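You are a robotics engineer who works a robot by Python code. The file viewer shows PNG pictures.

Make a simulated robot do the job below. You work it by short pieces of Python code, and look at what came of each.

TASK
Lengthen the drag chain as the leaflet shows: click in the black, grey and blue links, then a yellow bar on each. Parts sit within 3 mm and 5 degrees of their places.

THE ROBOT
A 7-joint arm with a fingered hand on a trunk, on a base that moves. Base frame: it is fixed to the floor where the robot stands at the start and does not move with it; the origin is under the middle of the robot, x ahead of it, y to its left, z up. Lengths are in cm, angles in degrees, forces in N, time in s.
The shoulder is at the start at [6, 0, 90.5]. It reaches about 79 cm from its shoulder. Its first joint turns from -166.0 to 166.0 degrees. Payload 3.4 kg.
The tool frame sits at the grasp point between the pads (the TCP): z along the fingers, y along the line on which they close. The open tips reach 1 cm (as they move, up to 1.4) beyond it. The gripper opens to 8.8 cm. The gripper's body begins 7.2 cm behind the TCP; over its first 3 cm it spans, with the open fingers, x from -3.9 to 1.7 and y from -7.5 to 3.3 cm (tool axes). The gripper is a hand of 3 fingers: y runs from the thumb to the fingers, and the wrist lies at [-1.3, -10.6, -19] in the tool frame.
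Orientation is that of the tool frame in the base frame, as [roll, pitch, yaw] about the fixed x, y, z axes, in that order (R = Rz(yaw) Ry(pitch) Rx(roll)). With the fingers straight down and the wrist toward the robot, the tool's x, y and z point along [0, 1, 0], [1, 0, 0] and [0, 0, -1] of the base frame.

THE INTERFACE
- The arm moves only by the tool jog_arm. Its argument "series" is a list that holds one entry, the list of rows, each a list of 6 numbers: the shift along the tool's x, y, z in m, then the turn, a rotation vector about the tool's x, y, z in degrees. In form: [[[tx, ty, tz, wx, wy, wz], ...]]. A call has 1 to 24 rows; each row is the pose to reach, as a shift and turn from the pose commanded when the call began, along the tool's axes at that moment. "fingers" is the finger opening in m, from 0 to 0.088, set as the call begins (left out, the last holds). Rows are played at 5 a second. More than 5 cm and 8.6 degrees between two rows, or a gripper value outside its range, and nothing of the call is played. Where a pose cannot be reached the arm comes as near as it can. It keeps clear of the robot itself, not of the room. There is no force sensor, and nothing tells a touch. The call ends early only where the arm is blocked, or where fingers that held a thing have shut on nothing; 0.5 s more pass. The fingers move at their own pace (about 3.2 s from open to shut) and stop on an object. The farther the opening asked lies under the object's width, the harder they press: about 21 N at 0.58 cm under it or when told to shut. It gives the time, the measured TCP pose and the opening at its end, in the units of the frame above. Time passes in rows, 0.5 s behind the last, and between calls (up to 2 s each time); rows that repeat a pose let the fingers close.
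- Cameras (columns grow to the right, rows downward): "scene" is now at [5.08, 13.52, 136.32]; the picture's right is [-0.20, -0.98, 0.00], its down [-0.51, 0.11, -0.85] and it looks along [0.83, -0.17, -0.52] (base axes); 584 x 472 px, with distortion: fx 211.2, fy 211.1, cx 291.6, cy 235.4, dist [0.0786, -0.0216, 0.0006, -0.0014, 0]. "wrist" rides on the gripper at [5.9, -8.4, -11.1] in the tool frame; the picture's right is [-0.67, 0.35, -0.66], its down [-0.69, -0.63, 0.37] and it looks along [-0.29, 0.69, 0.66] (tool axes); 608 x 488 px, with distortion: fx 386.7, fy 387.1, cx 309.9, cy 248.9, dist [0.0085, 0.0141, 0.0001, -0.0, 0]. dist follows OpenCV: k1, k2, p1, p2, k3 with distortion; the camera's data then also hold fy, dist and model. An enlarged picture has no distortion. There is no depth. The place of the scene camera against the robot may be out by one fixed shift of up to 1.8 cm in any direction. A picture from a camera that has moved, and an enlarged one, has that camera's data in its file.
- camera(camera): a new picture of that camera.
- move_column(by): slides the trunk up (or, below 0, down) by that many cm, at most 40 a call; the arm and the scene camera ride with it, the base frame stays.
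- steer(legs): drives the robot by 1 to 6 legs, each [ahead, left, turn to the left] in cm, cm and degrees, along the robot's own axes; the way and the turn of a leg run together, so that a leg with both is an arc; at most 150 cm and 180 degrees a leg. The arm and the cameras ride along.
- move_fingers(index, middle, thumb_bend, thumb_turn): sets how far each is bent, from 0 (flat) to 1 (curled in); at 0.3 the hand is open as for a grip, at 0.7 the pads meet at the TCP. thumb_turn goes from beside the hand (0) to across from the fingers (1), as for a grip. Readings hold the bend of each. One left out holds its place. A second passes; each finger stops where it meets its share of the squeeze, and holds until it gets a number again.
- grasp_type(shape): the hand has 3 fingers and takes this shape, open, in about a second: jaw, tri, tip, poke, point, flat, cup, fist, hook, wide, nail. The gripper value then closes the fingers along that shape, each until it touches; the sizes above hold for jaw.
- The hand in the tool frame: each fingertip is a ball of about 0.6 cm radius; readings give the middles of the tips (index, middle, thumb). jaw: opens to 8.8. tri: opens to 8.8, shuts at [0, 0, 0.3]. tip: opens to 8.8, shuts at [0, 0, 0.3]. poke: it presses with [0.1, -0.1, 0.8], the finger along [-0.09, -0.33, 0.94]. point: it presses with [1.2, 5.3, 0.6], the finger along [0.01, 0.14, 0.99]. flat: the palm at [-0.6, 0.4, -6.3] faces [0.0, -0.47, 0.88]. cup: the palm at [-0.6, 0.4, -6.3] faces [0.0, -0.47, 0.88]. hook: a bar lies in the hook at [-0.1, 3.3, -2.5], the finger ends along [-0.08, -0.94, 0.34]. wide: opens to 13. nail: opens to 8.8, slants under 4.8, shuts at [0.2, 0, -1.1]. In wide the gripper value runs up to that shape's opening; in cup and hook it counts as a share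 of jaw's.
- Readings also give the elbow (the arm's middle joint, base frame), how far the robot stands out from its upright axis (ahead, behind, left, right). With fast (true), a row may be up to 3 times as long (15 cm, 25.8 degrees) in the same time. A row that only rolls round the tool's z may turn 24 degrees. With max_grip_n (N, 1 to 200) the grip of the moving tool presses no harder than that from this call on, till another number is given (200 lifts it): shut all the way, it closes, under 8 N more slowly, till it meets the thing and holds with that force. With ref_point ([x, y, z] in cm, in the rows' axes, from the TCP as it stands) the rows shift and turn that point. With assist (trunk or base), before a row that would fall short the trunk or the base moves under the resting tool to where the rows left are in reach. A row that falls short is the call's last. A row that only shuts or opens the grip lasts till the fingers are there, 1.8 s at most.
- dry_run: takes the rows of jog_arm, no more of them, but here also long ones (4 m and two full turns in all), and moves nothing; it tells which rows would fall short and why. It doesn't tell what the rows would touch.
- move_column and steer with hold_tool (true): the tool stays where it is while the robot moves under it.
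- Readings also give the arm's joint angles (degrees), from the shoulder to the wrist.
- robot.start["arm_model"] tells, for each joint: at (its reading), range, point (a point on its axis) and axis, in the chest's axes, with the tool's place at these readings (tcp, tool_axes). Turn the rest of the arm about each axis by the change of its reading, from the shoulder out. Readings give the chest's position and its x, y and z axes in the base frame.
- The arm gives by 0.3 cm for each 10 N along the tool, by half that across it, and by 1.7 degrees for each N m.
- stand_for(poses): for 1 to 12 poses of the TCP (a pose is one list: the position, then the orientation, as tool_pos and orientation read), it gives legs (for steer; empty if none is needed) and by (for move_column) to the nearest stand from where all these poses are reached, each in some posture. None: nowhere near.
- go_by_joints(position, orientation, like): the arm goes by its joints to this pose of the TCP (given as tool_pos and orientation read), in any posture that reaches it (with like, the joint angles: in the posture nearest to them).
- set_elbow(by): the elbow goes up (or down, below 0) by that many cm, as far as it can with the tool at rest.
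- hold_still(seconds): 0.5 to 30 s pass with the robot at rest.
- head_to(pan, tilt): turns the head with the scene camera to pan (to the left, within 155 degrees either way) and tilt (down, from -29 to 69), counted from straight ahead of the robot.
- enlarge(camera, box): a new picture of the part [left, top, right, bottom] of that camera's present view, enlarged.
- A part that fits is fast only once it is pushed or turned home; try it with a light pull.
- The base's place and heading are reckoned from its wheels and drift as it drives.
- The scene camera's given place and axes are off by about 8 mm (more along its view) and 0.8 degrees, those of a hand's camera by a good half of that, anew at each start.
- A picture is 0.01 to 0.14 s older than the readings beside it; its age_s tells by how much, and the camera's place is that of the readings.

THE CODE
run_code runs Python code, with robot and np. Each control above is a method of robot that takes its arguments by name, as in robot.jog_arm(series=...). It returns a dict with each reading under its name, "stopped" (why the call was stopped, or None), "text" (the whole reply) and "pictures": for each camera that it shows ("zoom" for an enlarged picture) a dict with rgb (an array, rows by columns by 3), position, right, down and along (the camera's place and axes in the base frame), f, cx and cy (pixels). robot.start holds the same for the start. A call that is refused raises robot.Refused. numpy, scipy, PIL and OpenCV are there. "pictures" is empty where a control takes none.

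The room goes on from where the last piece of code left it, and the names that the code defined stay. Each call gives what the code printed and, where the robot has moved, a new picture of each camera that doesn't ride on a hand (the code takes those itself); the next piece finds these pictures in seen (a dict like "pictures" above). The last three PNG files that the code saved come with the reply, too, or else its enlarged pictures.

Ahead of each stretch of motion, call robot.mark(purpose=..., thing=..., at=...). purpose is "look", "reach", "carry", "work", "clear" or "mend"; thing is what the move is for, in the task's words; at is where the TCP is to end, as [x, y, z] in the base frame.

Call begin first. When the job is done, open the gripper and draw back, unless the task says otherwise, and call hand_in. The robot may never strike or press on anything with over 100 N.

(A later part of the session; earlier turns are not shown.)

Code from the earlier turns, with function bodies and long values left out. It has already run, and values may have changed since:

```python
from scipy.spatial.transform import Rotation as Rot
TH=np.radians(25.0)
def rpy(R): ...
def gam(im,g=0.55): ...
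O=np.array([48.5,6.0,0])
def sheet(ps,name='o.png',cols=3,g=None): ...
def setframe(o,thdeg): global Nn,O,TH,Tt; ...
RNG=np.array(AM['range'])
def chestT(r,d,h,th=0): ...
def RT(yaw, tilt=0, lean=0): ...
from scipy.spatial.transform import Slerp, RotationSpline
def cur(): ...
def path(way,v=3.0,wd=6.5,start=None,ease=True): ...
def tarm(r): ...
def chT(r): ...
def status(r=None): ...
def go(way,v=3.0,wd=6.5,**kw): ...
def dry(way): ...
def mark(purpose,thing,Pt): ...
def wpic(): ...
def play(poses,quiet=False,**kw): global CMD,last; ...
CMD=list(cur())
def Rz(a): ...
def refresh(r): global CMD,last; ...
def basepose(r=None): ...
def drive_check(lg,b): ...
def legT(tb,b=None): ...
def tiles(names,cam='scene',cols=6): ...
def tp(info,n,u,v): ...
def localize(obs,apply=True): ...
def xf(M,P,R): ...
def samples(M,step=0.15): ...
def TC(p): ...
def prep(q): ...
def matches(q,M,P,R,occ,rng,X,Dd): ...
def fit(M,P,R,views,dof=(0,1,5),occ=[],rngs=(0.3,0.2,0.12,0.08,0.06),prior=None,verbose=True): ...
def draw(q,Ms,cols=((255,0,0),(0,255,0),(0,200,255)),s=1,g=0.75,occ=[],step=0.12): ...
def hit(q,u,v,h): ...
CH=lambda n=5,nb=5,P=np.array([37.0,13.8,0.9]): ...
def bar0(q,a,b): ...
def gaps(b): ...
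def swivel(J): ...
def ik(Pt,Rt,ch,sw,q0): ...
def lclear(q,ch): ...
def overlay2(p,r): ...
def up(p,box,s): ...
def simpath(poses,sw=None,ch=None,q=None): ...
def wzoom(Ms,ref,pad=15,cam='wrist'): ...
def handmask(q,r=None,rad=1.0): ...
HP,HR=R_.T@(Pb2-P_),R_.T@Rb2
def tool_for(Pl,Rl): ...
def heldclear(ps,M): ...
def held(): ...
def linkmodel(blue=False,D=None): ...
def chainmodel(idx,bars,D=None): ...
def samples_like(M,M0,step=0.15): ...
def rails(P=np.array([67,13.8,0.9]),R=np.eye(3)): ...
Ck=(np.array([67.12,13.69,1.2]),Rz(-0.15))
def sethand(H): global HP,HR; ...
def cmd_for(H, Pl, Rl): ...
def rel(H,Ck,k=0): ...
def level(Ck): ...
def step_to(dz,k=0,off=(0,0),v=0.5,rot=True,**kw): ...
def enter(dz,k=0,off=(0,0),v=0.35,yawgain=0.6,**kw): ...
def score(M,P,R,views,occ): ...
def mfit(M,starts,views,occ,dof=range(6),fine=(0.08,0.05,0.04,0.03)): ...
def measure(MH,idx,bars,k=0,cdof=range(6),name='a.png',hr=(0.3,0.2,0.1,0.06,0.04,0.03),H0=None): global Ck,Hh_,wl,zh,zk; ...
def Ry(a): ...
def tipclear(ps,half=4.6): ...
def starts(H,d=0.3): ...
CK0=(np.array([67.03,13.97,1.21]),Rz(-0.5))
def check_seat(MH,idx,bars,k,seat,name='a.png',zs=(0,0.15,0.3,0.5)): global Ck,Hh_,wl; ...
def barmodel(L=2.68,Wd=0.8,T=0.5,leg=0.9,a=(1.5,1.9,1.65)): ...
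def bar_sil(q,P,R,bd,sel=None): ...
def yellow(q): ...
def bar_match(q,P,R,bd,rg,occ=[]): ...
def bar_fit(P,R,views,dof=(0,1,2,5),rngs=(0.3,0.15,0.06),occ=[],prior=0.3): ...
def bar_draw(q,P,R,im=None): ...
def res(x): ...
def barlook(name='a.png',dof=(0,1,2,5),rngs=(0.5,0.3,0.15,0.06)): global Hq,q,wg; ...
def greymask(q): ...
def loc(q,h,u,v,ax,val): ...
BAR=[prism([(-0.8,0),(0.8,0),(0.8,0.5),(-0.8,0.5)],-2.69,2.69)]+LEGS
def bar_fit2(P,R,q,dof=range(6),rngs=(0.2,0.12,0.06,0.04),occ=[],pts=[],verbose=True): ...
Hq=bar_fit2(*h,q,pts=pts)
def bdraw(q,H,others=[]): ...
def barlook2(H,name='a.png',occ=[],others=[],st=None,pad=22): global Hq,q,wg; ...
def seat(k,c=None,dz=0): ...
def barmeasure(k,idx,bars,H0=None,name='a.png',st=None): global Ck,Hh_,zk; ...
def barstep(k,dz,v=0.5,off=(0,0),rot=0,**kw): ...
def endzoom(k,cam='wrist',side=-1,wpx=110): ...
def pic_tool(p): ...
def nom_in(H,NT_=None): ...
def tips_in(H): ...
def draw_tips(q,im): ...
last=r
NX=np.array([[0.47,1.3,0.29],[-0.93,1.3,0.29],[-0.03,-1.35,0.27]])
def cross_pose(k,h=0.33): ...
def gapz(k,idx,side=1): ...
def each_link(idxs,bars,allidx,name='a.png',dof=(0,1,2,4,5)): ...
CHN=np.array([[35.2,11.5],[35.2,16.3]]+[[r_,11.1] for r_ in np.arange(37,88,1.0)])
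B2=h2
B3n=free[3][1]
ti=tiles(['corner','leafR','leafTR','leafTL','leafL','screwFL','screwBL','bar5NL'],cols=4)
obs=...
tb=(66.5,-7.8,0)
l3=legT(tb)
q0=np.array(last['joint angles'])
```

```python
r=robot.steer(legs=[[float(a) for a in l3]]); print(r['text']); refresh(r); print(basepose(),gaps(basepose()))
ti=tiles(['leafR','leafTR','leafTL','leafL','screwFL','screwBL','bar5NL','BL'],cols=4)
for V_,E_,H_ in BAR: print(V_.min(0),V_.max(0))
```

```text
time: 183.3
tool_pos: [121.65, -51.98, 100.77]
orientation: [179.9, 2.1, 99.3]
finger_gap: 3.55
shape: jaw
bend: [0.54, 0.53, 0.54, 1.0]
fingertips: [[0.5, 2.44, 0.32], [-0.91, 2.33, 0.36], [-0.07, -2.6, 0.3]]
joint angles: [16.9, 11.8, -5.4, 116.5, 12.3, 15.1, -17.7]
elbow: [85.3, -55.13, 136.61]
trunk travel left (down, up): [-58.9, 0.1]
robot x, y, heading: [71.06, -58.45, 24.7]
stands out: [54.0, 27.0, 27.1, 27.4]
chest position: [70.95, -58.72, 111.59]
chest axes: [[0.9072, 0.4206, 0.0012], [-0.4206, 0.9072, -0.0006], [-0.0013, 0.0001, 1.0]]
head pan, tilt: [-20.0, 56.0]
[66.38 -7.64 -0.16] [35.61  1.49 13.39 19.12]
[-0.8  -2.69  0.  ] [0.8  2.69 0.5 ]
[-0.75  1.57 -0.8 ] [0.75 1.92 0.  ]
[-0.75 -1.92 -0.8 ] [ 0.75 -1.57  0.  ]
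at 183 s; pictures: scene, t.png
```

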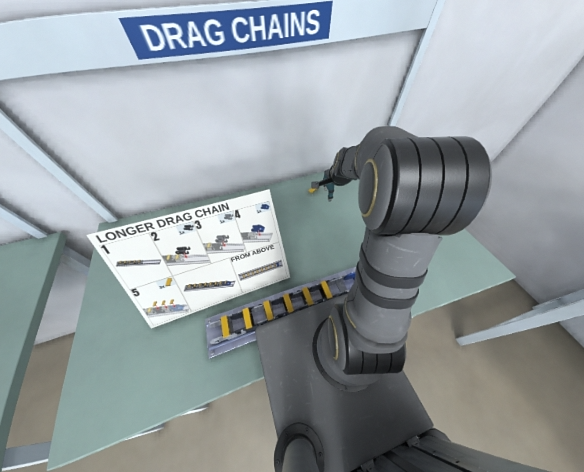

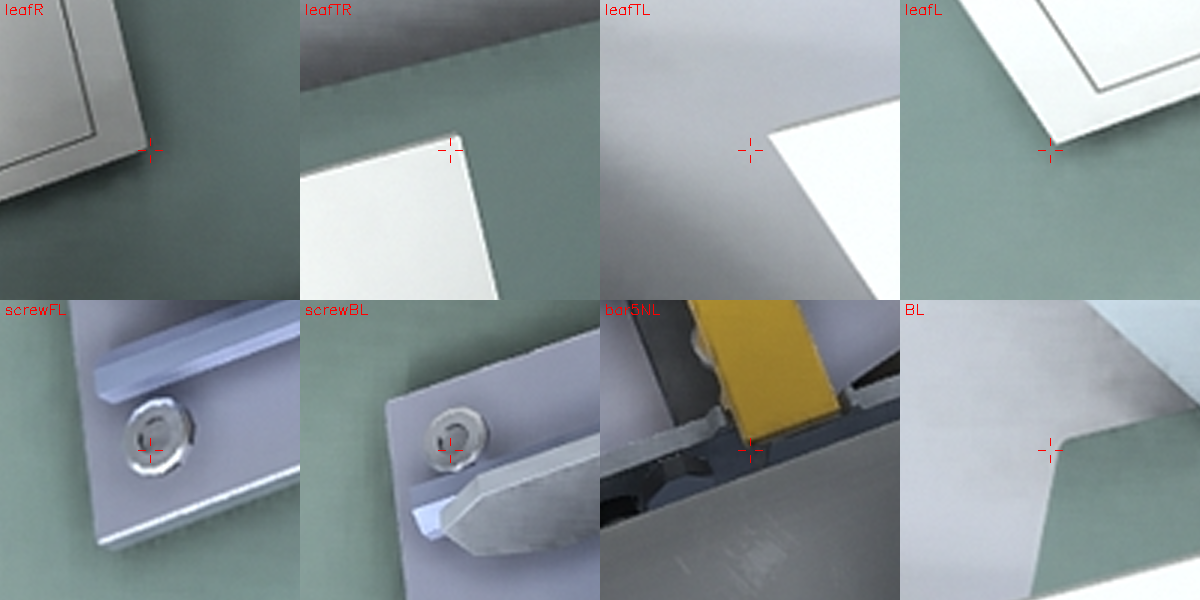

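```python
obs=[('leafR',(148,148)),('leafTR',(158,135)),('leafTL',(167,135)),('leafL',(157,146)),('screwFL',(155,136)),('screwBL',(154,138)),('bar5NL',(148,138)),('BL',(160,140))]
localize([(n,tp(ti,n,*uv)) for n,uv in obs])
print(basepose(),gaps(basepose())); status()
Hq=B2; barlook(rngs=(1.0,0.6,0.3,0.15,0.08),dof=(0,1,5))
```

```text
shift [ 0.21  0.01 -0.06] res [ 1.6 -1.9 -0.9  2.5 -1.3  0.5 -0.  -3.1 -0.2  0.2  0.3  0.1  1.4  0.9 -0.3  0.4]
[66.31 -7.76 -0.1 ] [35.53  1.63 13.53 19.25]
t 183.3 stop None TCP [81.66 40.88 16.01] err [0. 0. 0.] rot err [0. 0. 0.] gap 3.55
  q [16.9, 11.8, -5.4, 116.5, 12.3, 15.1, -17.7] elbow [69.34  6.26 51.67] wrist [79.62 30.72 35.15] leaf clear 10.01 chest [66.51 -7.97 26.83] trunk [-58.9, 0.1]
bar P [85.53 59.06  1.19] rpy [  0.     0.   -71.25] n [100] med 0.23 sd [0.  0.  0.1]
at 183 s; pictures: a.png
```

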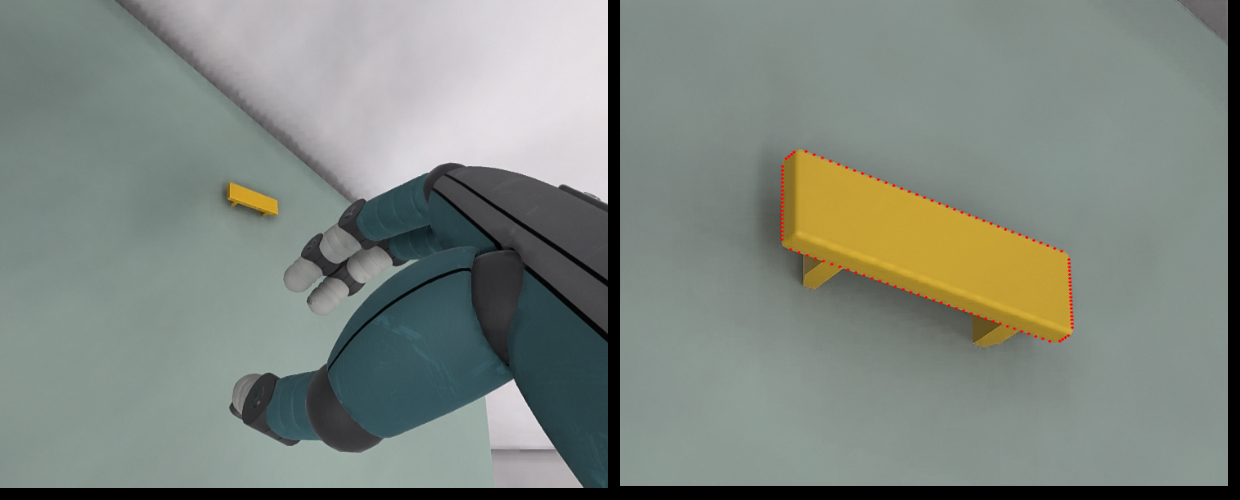

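```python
B2=Hq
Rg=RT(18.75,0,-2)
def grasp_for(H,Rg,zc=0.35,xc=-0.1):
    # tool pose so that point (xc,-0.03,0.29) of the tool is at the bar's middle, zc over its underside
    return H[0]+[0,0,zc]-Rg@np.array([xc,-0.03,0.29])
Pg=grasp_for(B2,Rg); print(Pg)
way=[(Pg+[-0.6,-4.5,8.5],RT(12,0,-2)),(Pg+[0,0,2.2],Rg)]
ps=path(way,v=3.0); simpath(ps+[(Pg,Rg)]); dry(way+[(Pg,Rg)])
```

```text
[85.42 59.05  1.83]
min leaf clearance 10.10, max ik err 0.00 end q [ 24.  76.  -1.  37.  36.  43. -65.]
every row is in reach
fingertips at the last pose, as now bent (base frame): [[141.2, -45.9, 86.2], [142.2, -46.9, 86.1], [138.0, -49.6, 86.2]]
at 183 s; pictures: scene
```

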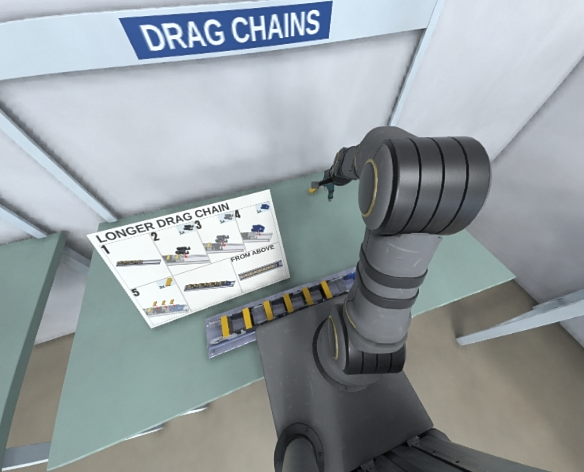

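```python
mark('reach','yellow bar',Pg)
play(ps)
Hq=B2; barlook(rngs=(0.5,0.3,0.15,0.06))
print(nom_in(Hq,NX)); print(tips_in(Hq))
```

```text
t 186.3 stop None TCP [85.64 59.13  4.06] err [0.22 0.08 0.04] rot err [-0.25  0.13  0.05] gap 3.55
  q [29.0, 75.0, 14.4, 35.7, 16.3, 43.7, -57.1] elbow [78.35 21.36 30.42] wrist [89.59 49.59 23.08] leaf clear 16.86 chest [66.49 -7.88 26.87] trunk [-58.9, 0.1]
bar P [85.42 59.07  1.2 ] rpy [  0.     0.   -71.19] n [76] med 0.01 sd [0.   0.02 0.03 0.1 ]
[[-1.39 -0.27  2.55]
 [-1.39  1.12  2.59]
 [ 1.26  0.22  2.59]]
[[-2.53 -0.3   2.51]
 [-2.42  1.11  2.51]
 [ 2.51  0.26  2.56]]
at 186 s; pictures: scene, a.png
```

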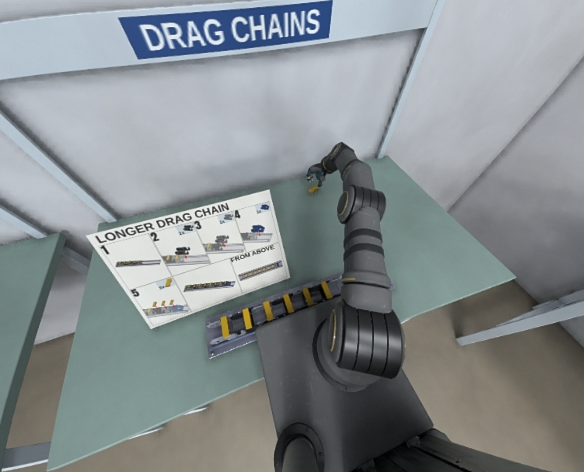

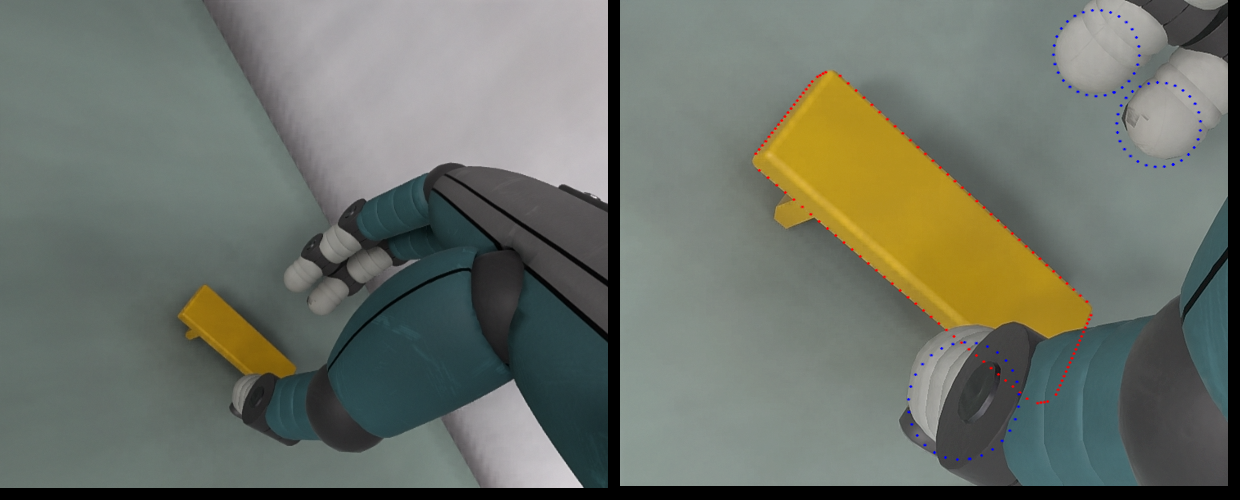

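```python
B2=Hq; Pg=grasp_for(B2,Rg); print(Pg)
go([(Pg+[0,0,1.0],Rg),(Pg,Rg)],v=0.9)
barlook(rngs=(0.3,0.15,0.06))
print(nom_in(Hq,NX)); print(tips_in(Hq))
```

```text
[85.31 59.07  1.84]
t 187.7 stop None TCP [85.44 59.13  1.72] err [ 0.13  0.07 -0.11] rot err [-0.38  0.19  0.04] gap 3.55
  q [29.0, 77.5, 14.8, 35.5, 16.5, 41.7, -58.4] elbow [78.4  21.5  29.29] wrist [89.41 49.48 20.77] leaf clear 16.43 chest [66.49 -7.87 26.87] trunk [-58.9, 0.1]
bar P [85.45 58.98  1.14] rpy [  0.    0.  -71.2] n [70] med 0.02 sd [0.   0.02 0.03 0.11]
[[-1.32 -0.5   0.24]
 [-1.32  0.9   0.28]
 [ 1.33  0.    0.29]]
[[-2.46 -0.52  0.2 ]
 [-2.35  0.89  0.21]
 [ 2.58  0.04  0.26]]
at 188 s; pictures: scene, a.png
```

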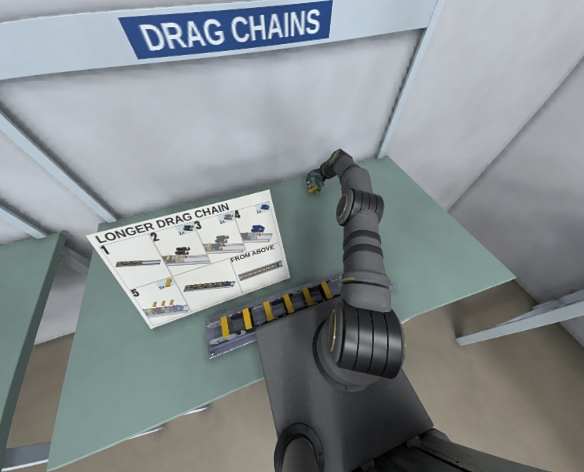

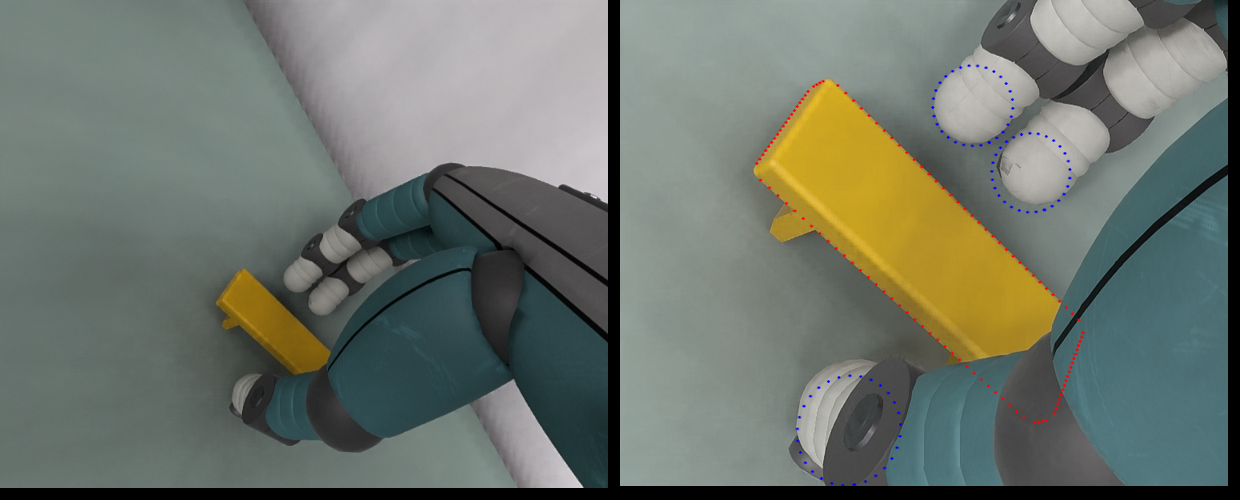

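```python
T=(CMD[0]+[0,0,0.11],CMD[1])
play([T]*7,fingers=0.0,max_grip_n=15)
Hb=barlook2(Hq); print(nom_in(Hb,NX)); sethand(Hb); print(HP,rpy(HR))
```

```text
t 189.4 stop None TCP [85.48 59.15  1.85] err [ 0.17  0.08 -0.09] rot err [-0.25  0.13 -0.05] gap 1.05
  q [29.0, 77.4, 14.8, 35.5, 16.5, 41.7, -58.4] elbow [78.4  21.49 29.34] wrist [89.42 49.49 20.87] leaf clear 16.45 chest [66.49 -7.87 26.87] trunk [-58.9, 0.1]
bar P [85.49 58.99  1.25] rpy [  1.38  -2.12 -77.57] n 41 41 score 69 sd [0.   0.03 0.03 0.69 0.45 0.34]
tips [-1.24 -0.61  0.18 -1.3   0.86  0.25  0.97  0.08  0.2 ]
[[-1.43 -0.62  0.24]
 [-1.58  0.77  0.25]
 [ 1.15  0.16  0.17]]
[ 0.06 -0.15  0.6 ] [179.57   2.11 -83.8 ]
at 189 s; pictures: scene, a.png
```

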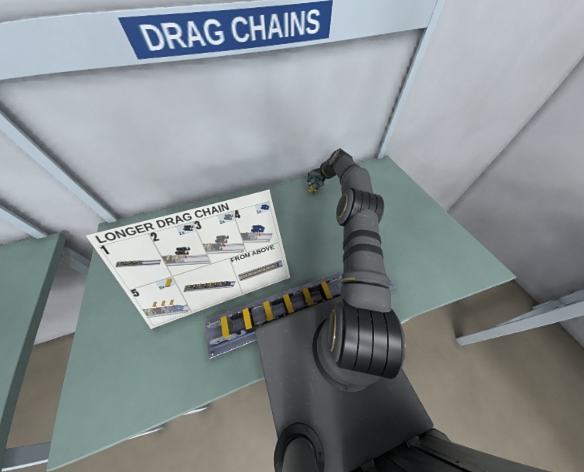

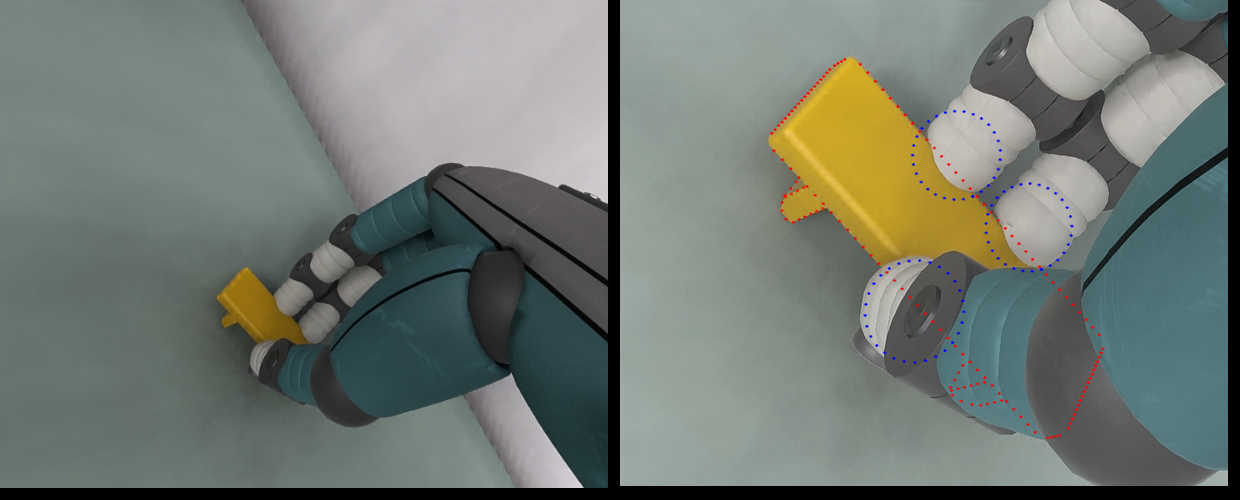

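```python
S=seat(1,CK0,2.4); Tt=tool_for(*S); print(Tt[0],rpy(Tt[1]))
S_=tool_for(*seat(1,CK0,-0.7))
Rm=Slerp([0,1],Rot.from_matrix([CMD[1],Tt[1]]))
way=[(CMD[0]+[0,-0.2,2.0],CMD[1]),(np.array([82.5,38,11.5]),Rm(0.55).as_matrix()),(Tt[0]+[0.4,2.0,2.2],Tt[1]),Tt]
ps=path(way,v=3.2)
for sw in (0,-15,-30): simpath(ps+[S_],sw=sw)
print(swivel(tarm(last)))
dry(way+[S_])
```

```text
[75.9  13.93  7.79] [177.95   0.65 -84.3 ]
Traceback (most recent call last):
  File "code138", line 6, in <module>
    for sw in (0,-15,-30): simpath(ps+[S_],sw=sw)
                           ~~~~~~~^^^^^^^^^^^^^^^
  File "code57", line 3, in simpath
    ch=ch or chT(last); q=np.array(last['joint angles']) if q is None else q; sw=swivel(tarm(last)) if sw is None else sw; out=[]
             ~~~^^^^^^
  File "code36", line 31, in chT
    c,A=chest(r); return tab(c),MT().T@A
                         ~~~^^^
  File "code10", line 4, in tab
    def tab(P): d=np.array(P)-O; return np.array([d@Tt,d@Nn,P[2]-ZT])
                                                  ~^~~
ValueError: setting an array element with a sequence. The requested array has an inhomogeneous shape after 2 dimensions. The detected shape was (2, 3) + inhomogeneous part.
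at 189 s; pictures: none, as the robot has not moved
```

```python
setframe(O.copy(),np.degrees(TH)); print(Tt,cur()[0])
S=seat(1,CK0,2.4); Thov=tool_for(*S); print(Thov[0],rpy(Thov[1]))
S_=tool_for(*seat(1,CK0,-0.7))
Rmid=Slerp([0,1],Rot.from_matrix([CMD[1],Thov[1]]))
way=[(CMD[0]+[0,-0.2,2.0],CMD[1]),(np.array([82.5,38,11.5]),Rmid(0.55).as_matrix()),(Thov[0]+[0.4,2.0,2.2],Thov[1]),Thov]
ps=path(way,v=3.2)
for sw in (0,-15,-30): simpath(ps+[S_],sw=sw)
print(swivel(tarm(last)))
dry(way+[S_])
```

```text
[ 0.42 -0.91  0.  ] [85.48 59.15  1.85]
[75.9  13.93  7.79] [177.95   0.65 -84.3 ]
min leaf clearance 13.10, max ik err 0.00 end q [  49.   19.    0.  138.   26.   59. -165.]
min leaf clearance 13.10, max ik err 0.00 end q [  87.   24.   39.  138.   10.   55. -151.]
min leaf clearance 13.10, max ik err 0.00 end q [ 107.   35.   59.  138.   -7.   55. -135.]
-14.508648022276265
every row is in reach
fingertips at the last pose, as now bent (base frame): [[93.9, -57.4, 89.3], [95.3, -56.8, 89.3], [95.4, -59.2, 89.3]]
at 189 s; pictures: scene
```

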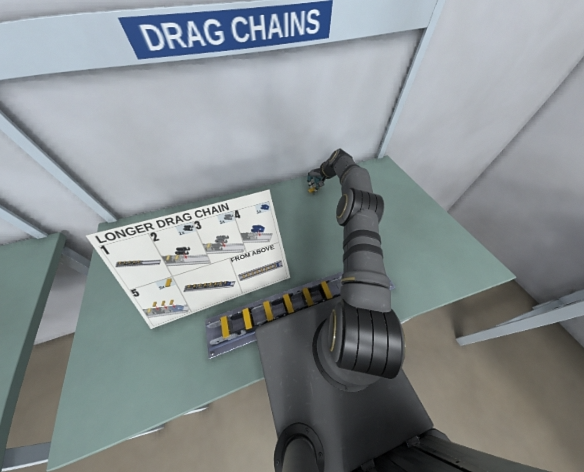

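```python
mark('carry','yellow bar',tool_for(*seat(1,CK0,0))[0])
play(ps)
wl=wpic(); MC=chainmodel(range(8),range(6))
sheet([gam(wl['rgb'],.75),draw(TC(wl),[xf(BAR,*held()),xf(MC,*CK0)],step=.3,occ=rails(*CK0))],'a.png')
```

```text
t 194.0 stop None TCP [76.06 14.05  7.91] err [0.16 0.12 0.13] rot err [-0.17  0.13 -0.19] gap 1.01
  q [86.5, 15.4, 38.7, 137.5, 15.5, 62.8, -152.9] elbow [75.86  0.76 51.33] wrist [87.15 16.2  26.6 ] leaf clear 15.57 chest [66.5  -8.02 26.89] trunk [-58.9, 0.1]
at 194 s; pictures: scene, a.png
```

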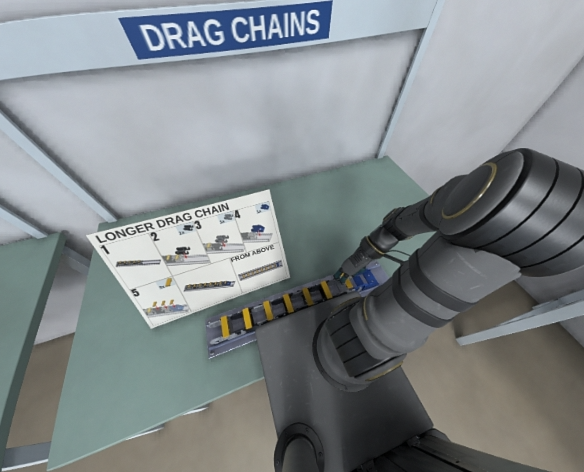

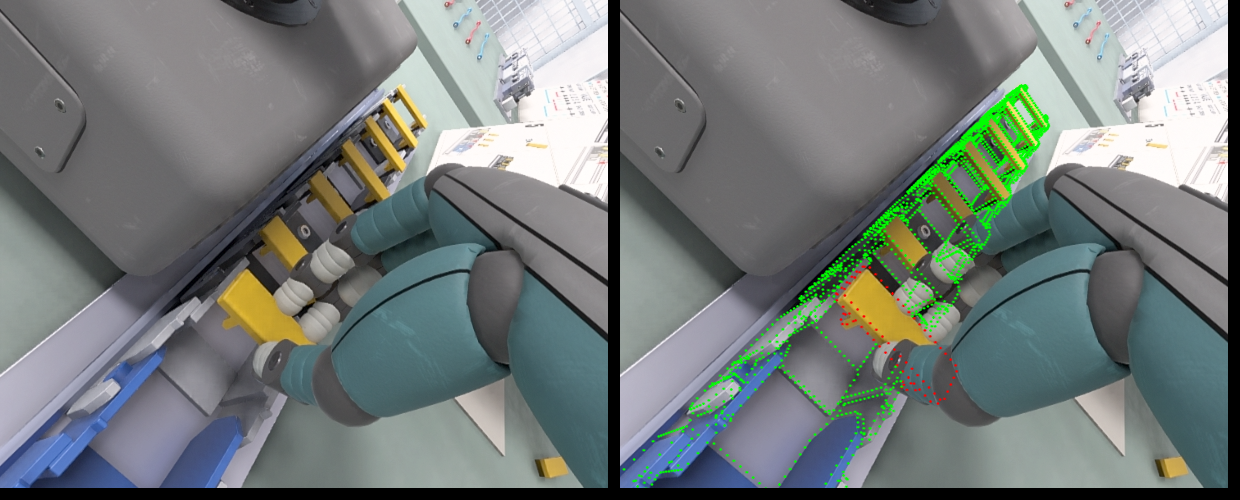

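```python
d,a=barmeasure(1,[4,5,6,7],[4,5]); print(Ck[0],rpy(Ck[1]))
```

```text
fit P [67.17 13.98  1.24] rpy [ 0.16  0.14 -0.29] n [920, 1316] rms 0.68
bar P [76.29 14.11  7.46] rpy [-0.17  0.47  1.74] n 37 42 score 67 sd [0.03 0.01 0.04 0.51 0.64 0.35]
tips [-1.23 -0.61  0.16 -1.36  0.86  0.12  1.12  0.14  0.2 ]
REL [0.1  0.19 2.67] [-0.34  0.34  2.04]
[67.17 13.98  1.24] [ 0.16  0.14 -0.29]
at 194 s; pictures: a.png
```

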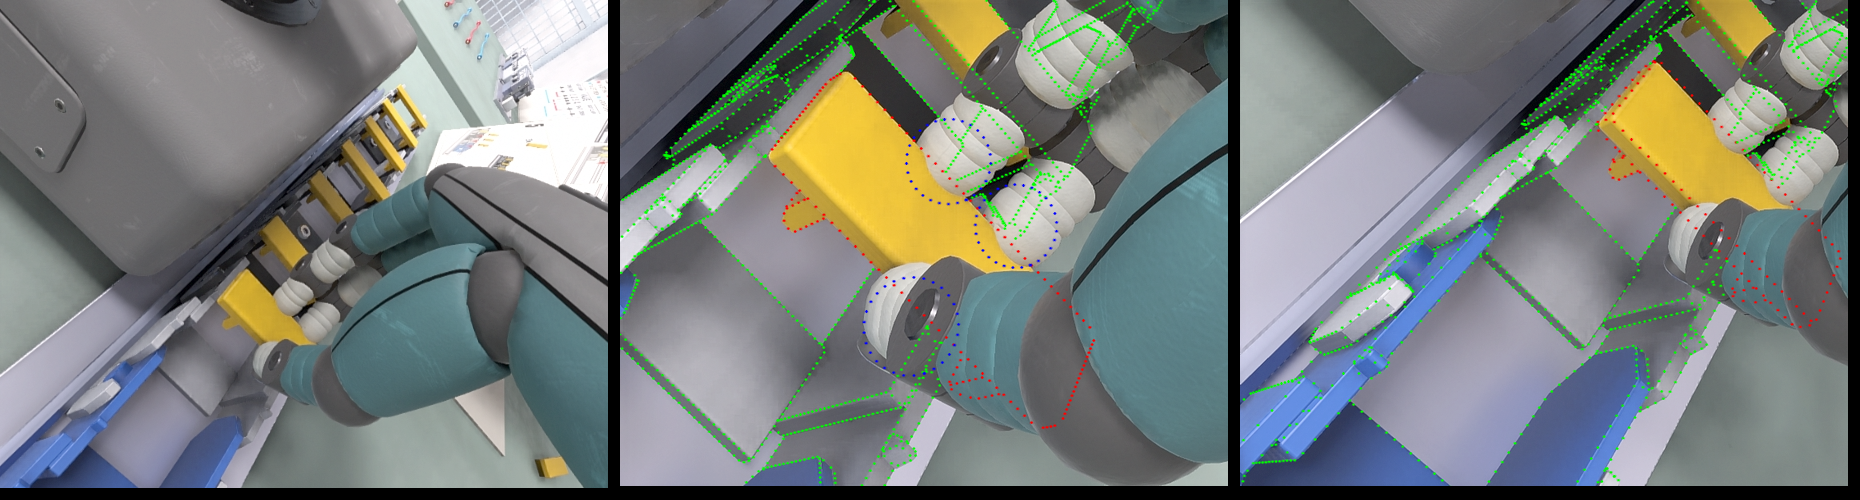

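```python
CK0=(Ck[0].copy(),Rz(rpy(Ck[1])[2]))
barstep(1,1.15,v=0.7,off=(0.06,-0.03),rot=1)
d,a=barmeasure(1,[4,5,6,7],[4,5]); print(Ck[0],rpy(Ck[1]))
```

```text
move [-0.05 -0.2  -1.53]
t 195.3 stop None TCP [76.06 13.77  6.26] err [0.22 0.05 0.  ] rot err [0.03 0.11 0.24] gap 1.01
  q [86.5, 18.6, 37.2, 138.5, 14.8, 58.5, -153.1] elbow [77.28  0.78 50.74] wrist [87.16 15.43 24.95] leaf clear 15.07 chest [66.51 -8.02 26.89] trunk [-58.9, 0.1]
fit P [67.24 13.95  1.15] rpy [ 0.15  0.08 -0.35] n [748, 1185] rms 0.69
bar P [76.32 13.8   5.7 ] rpy [0.17 0.34 0.26] n 37 41 score 65 sd [0.03 0.01 0.03 0.54 0.69 0.38]
tips [-1.22 -0.61  0.17 -1.35  0.86  0.13  1.13  0.13  0.21]
REL [ 0.07 -0.08  0.99] [0.02 0.26 0.61]
[67.24 13.95  1.15] [ 0.15  0.08 -0.35]
at 195 s; pictures: scene, a.png
```

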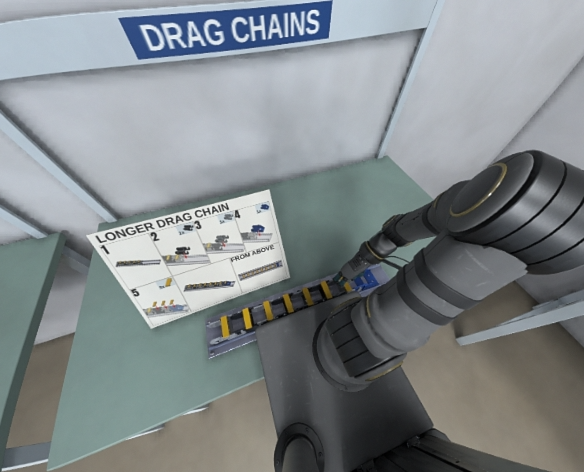

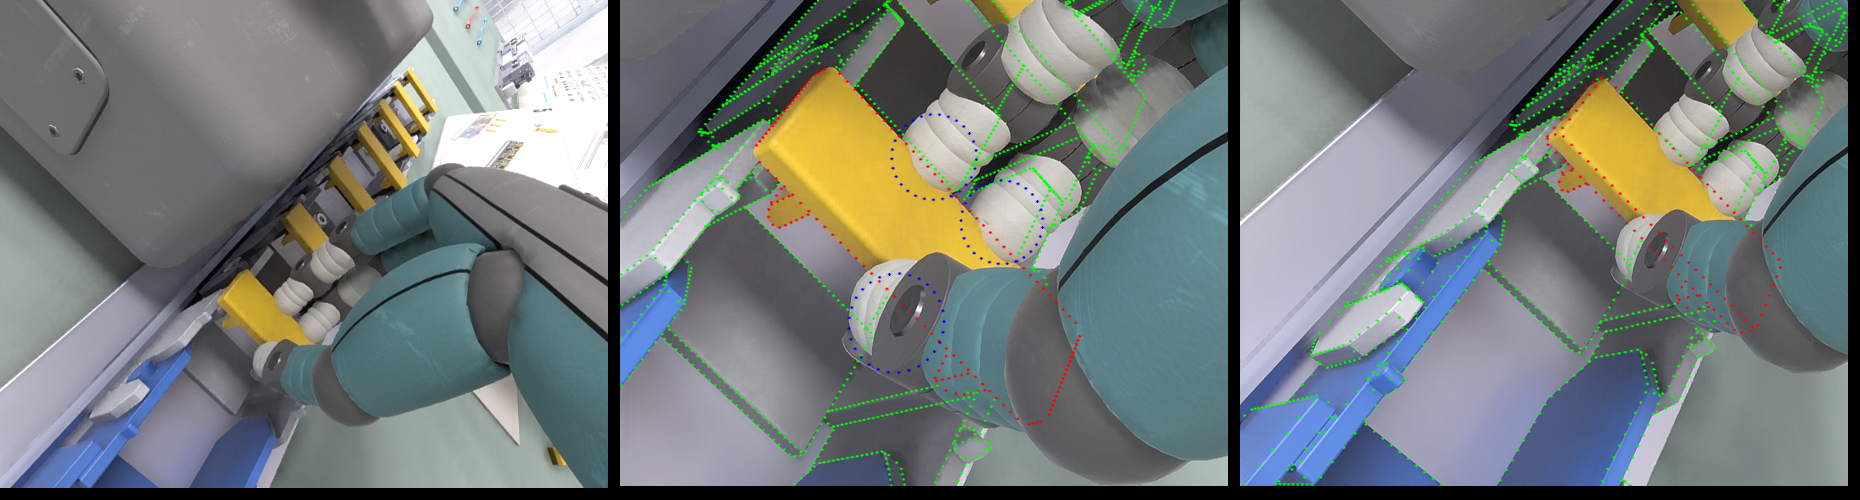

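```python
barstep(1,0.15,v=0.4,off=(0.05,-0.03),rot=0.5)
d,a=barmeasure(1,[4,5,6,7],[4,5]); print(Ck[0],rpy(Ck[1]))
im=gapz(1,[4,5,6,7],side=-1); sheet([im],'b.png')
```

```text
move [-0.03  0.06 -0.84]
t 196.4 stop None TCP [75.87 13.78  5.42] err [ 0.04 -0.01  0.  ] rot err [0.04 0.34 0.05] gap 1.02
  q [85.8, 20.7, 36.5, 138.3, 14.2, 56.6, -152.6] elbow [78.13  0.93 50.33] wrist [87.13 15.46 24.16] leaf clear 14.65 chest [66.5  -8.04 26.9 ] trunk [-58.9, 0.1]
fit P [67.11 14.05  1.2 ] rpy [ 0.2   0.1  -0.34] n [689, 1123] rms 0.70
bar P [76.16 14.01  5.  ] rpy [ 0.55 -0.57 -0.32] n 34 42 score 65 sd [0.03 0.01 0.04 0.49 0.69 0.37]
tips [-1.22 -0.61  0.17 -1.35  0.87  0.12  1.13  0.13  0.16]
REL [0.05 0.02 0.25] [ 0.36 -0.67  0.03]
[67.11 14.05  1.2 ] [ 0.2   0.1  -0.34]
bar offset (y,z only) [0.   0.04 0.15] score 41
at 196 s; pictures: scene, a.png, b.png
```

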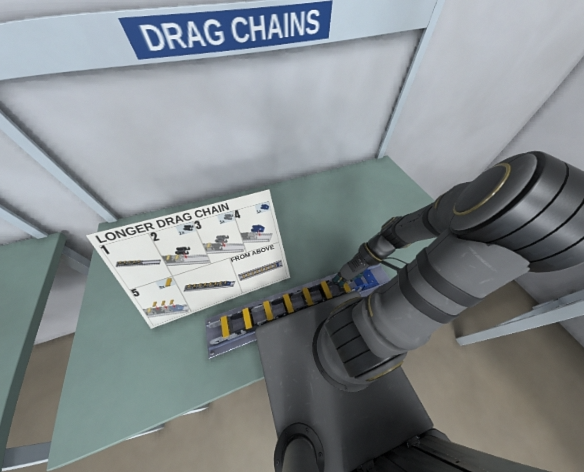

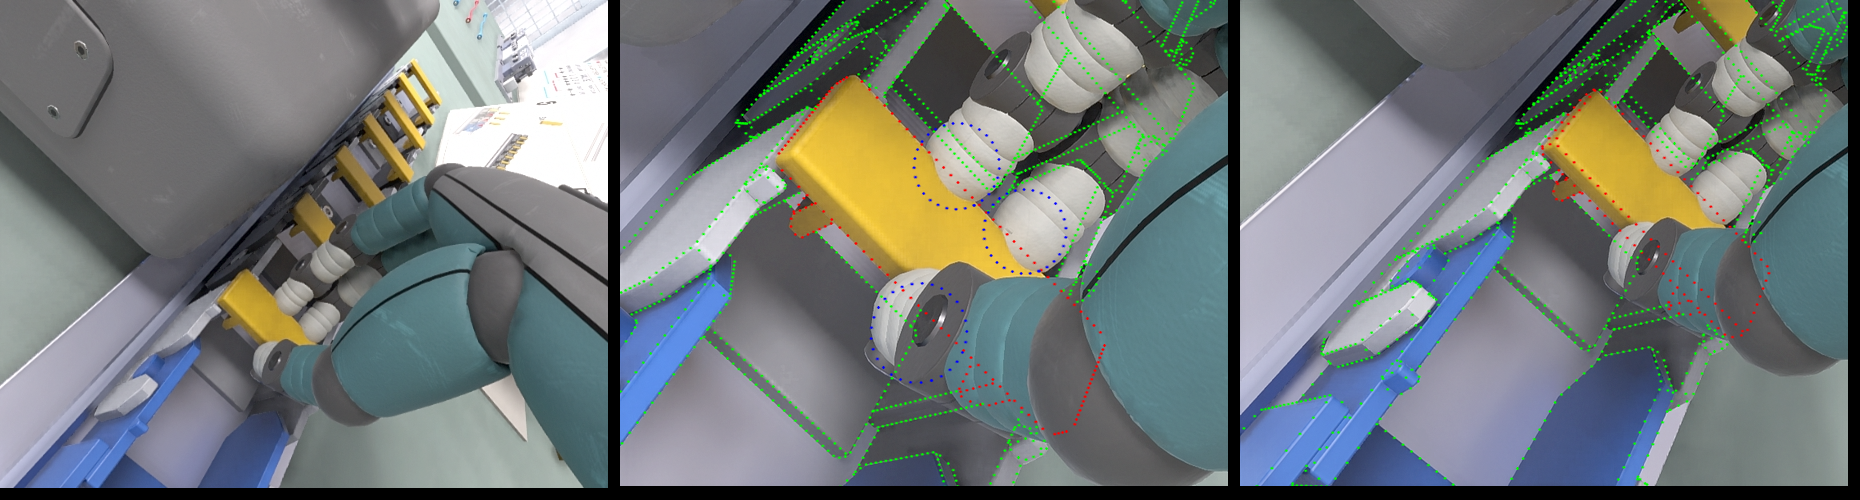

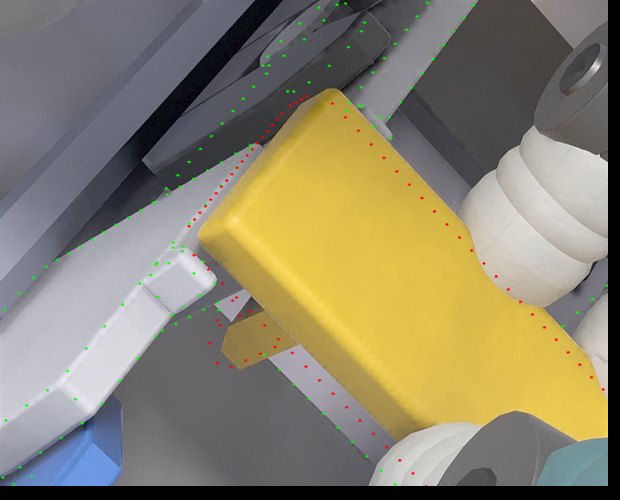

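```python
Pc=CMD[0].copy(); Rc=CMD[1].copy()
mark('work','yellow bar',Pc+[0,0,-0.2])
play([(Pc+[0,0,-z],Rc) for z in (0.25,0.55,0.8,0.92,0.92)])
d,a=barmeasure(1,[4,5,6,7],[4,5]); print(Ck[0],rpy(Ck[1]))
im=gapz(1,[4,5,6,7],side=-1); sheet([im],'b.png')
```

```text
t 197.5 stop None TCP [75.99 13.82  5.08] err [0.17 0.03 0.58] rot err [0.14 0.34 0.05] gap 1.11
  q [85.5, 21.8, 36.1, 138.1, 13.7, 55.8, -152.5] elbow [78.53  0.93 50.17] wrist [87.14 15.41 23.84] leaf clear 14.56 chest [66.46 -8.1  26.97] trunk [-58.9, 0.1]
fit P [67.17 14.1   1.22] rpy [ 0.21  0.21 -0.51] n [691, 1084] rms 0.69
bar P [76.29 13.99  4.91] rpy [ 0.96 -0.44 -0.32] n 30 41 score 61 sd [0.03 0.01 0.04 0.47 0.87 0.41]
tips [-1.27 -0.6  -0.12 -1.21  0.93 -0.14  1.09  0.14 -0.13]
REL [ 0.11 -0.02  0.15] [ 0.75 -0.65  0.19]
[67.17 14.1   1.22] [ 0.21  0.21 -0.51]
bar offset (y,z only) [ 0.    0.03 -0.04] score 34
at 197 s; pictures: scene, a.png, b.png
```

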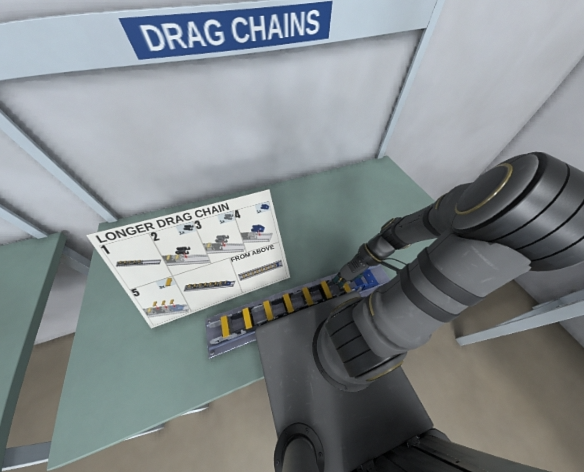

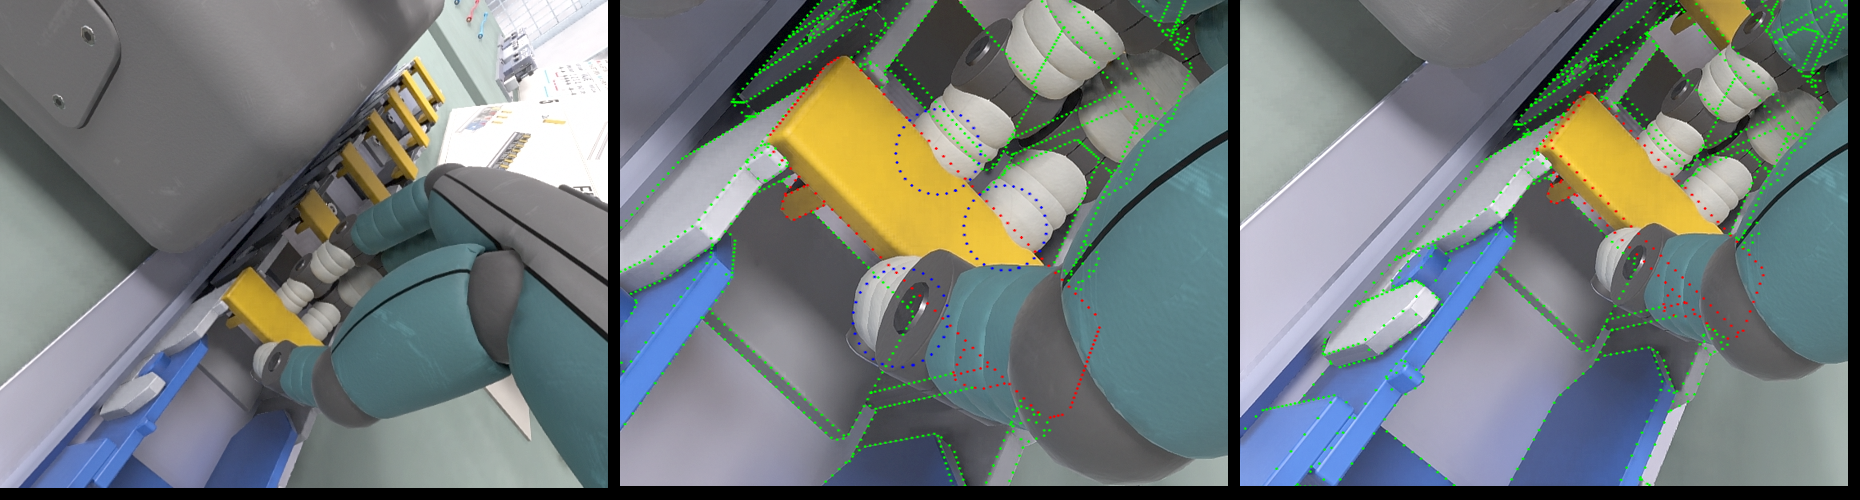

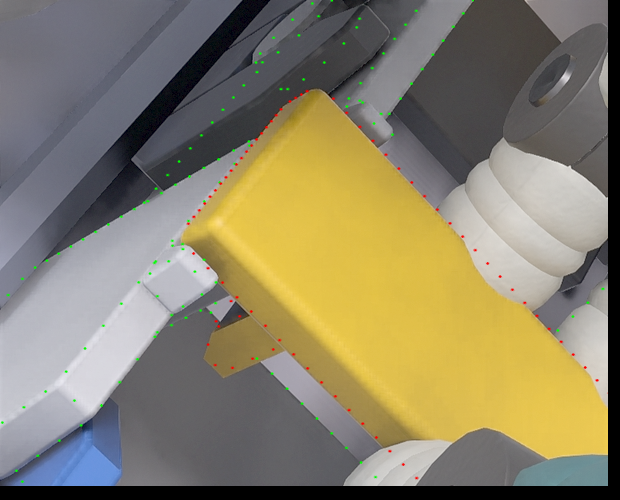

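```python
o0=each_link([5,6,7],[4,5,6],[4,5,6,7],name='c.png',dof=(1,2))
play([(Pc+[0,0,z],Rc) for z in (-0.6,-0.3,-0.05,0.12,0.12)])
d,a=barmeasure(1,[4,5,6,7],[4,5],H0=seat(1,Ck,0.15)); print(Ck[0],rpy(Ck[1]))
im=gapz(1,[4,5,6,7],side=-1); sheet([im],'b.png')
o1=each_link([5,6,7],[4,5,6],[4,5,6,7],name='c.png',dof=(1,2))
```

```text
5 pin [-0.   -0.    0.01] next pin [-0.   -0.    0.01] rpy [0. 0. 0.] score 183
6 pin [ 0.  0. -0.] next pin [ 0.  0. -0.] rpy [0. 0. 0.] score 250
7 pin [-0.    0.01 -0.01] next pin [-0.    0.01 -0.01] rpy [0. 0. 0.] score 150
t 198.5 stop None TCP [75.87 13.79  5.51] err [ 0.05 -0.   -0.03] rot err [0.04 0.24 0.05] gap 1.02
  q [85.7, 20.5, 36.5, 138.4, 14.3, 56.5, -152.6] elbow [78.06  0.98 50.32] wrist [87.09 15.5  24.16] leaf clear 14.60 chest [66.52 -8.   26.85] trunk [-58.9, 0.1]
fit P [67.14 13.9   1.41] rpy [ 0.01 -0.   -0.31] n [702, 1147] rms 0.66
bar P [76.23 13.84  5.12] rpy [ 0.89 -0.72 -0.19] n 32 42 score 62 sd [0.03 0.01 0.04 0.52 0.95 0.41]
tips [-1.26 -0.56  0.22 -1.4   0.89  0.16  1.01  0.05  0.24]
REL [ 0.1  -0.02  0.15] [ 0.88 -0.71  0.12]
[67.14 13.9   1.41] [ 0.01 -0.   -0.31]
bar offset (y,z only) [ 0.    0.03 -0.04] score 40
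5 pin [ 0.   -0.    0.01] next pin [ 0.   -0.    0.01] rpy [0. 0. 0.] score 193
6 pin [-0.  0.  0.] next pin [-0.  0.  0.] rpy [0. 0. 0.] score 260
7 pin [-0.    0.01 -0.01] next pin [-0.    0.01 -0.01] rpy [0. 0. 0.] score 167
at 199 s; pictures: scene, a.png, b.png, c.png
```

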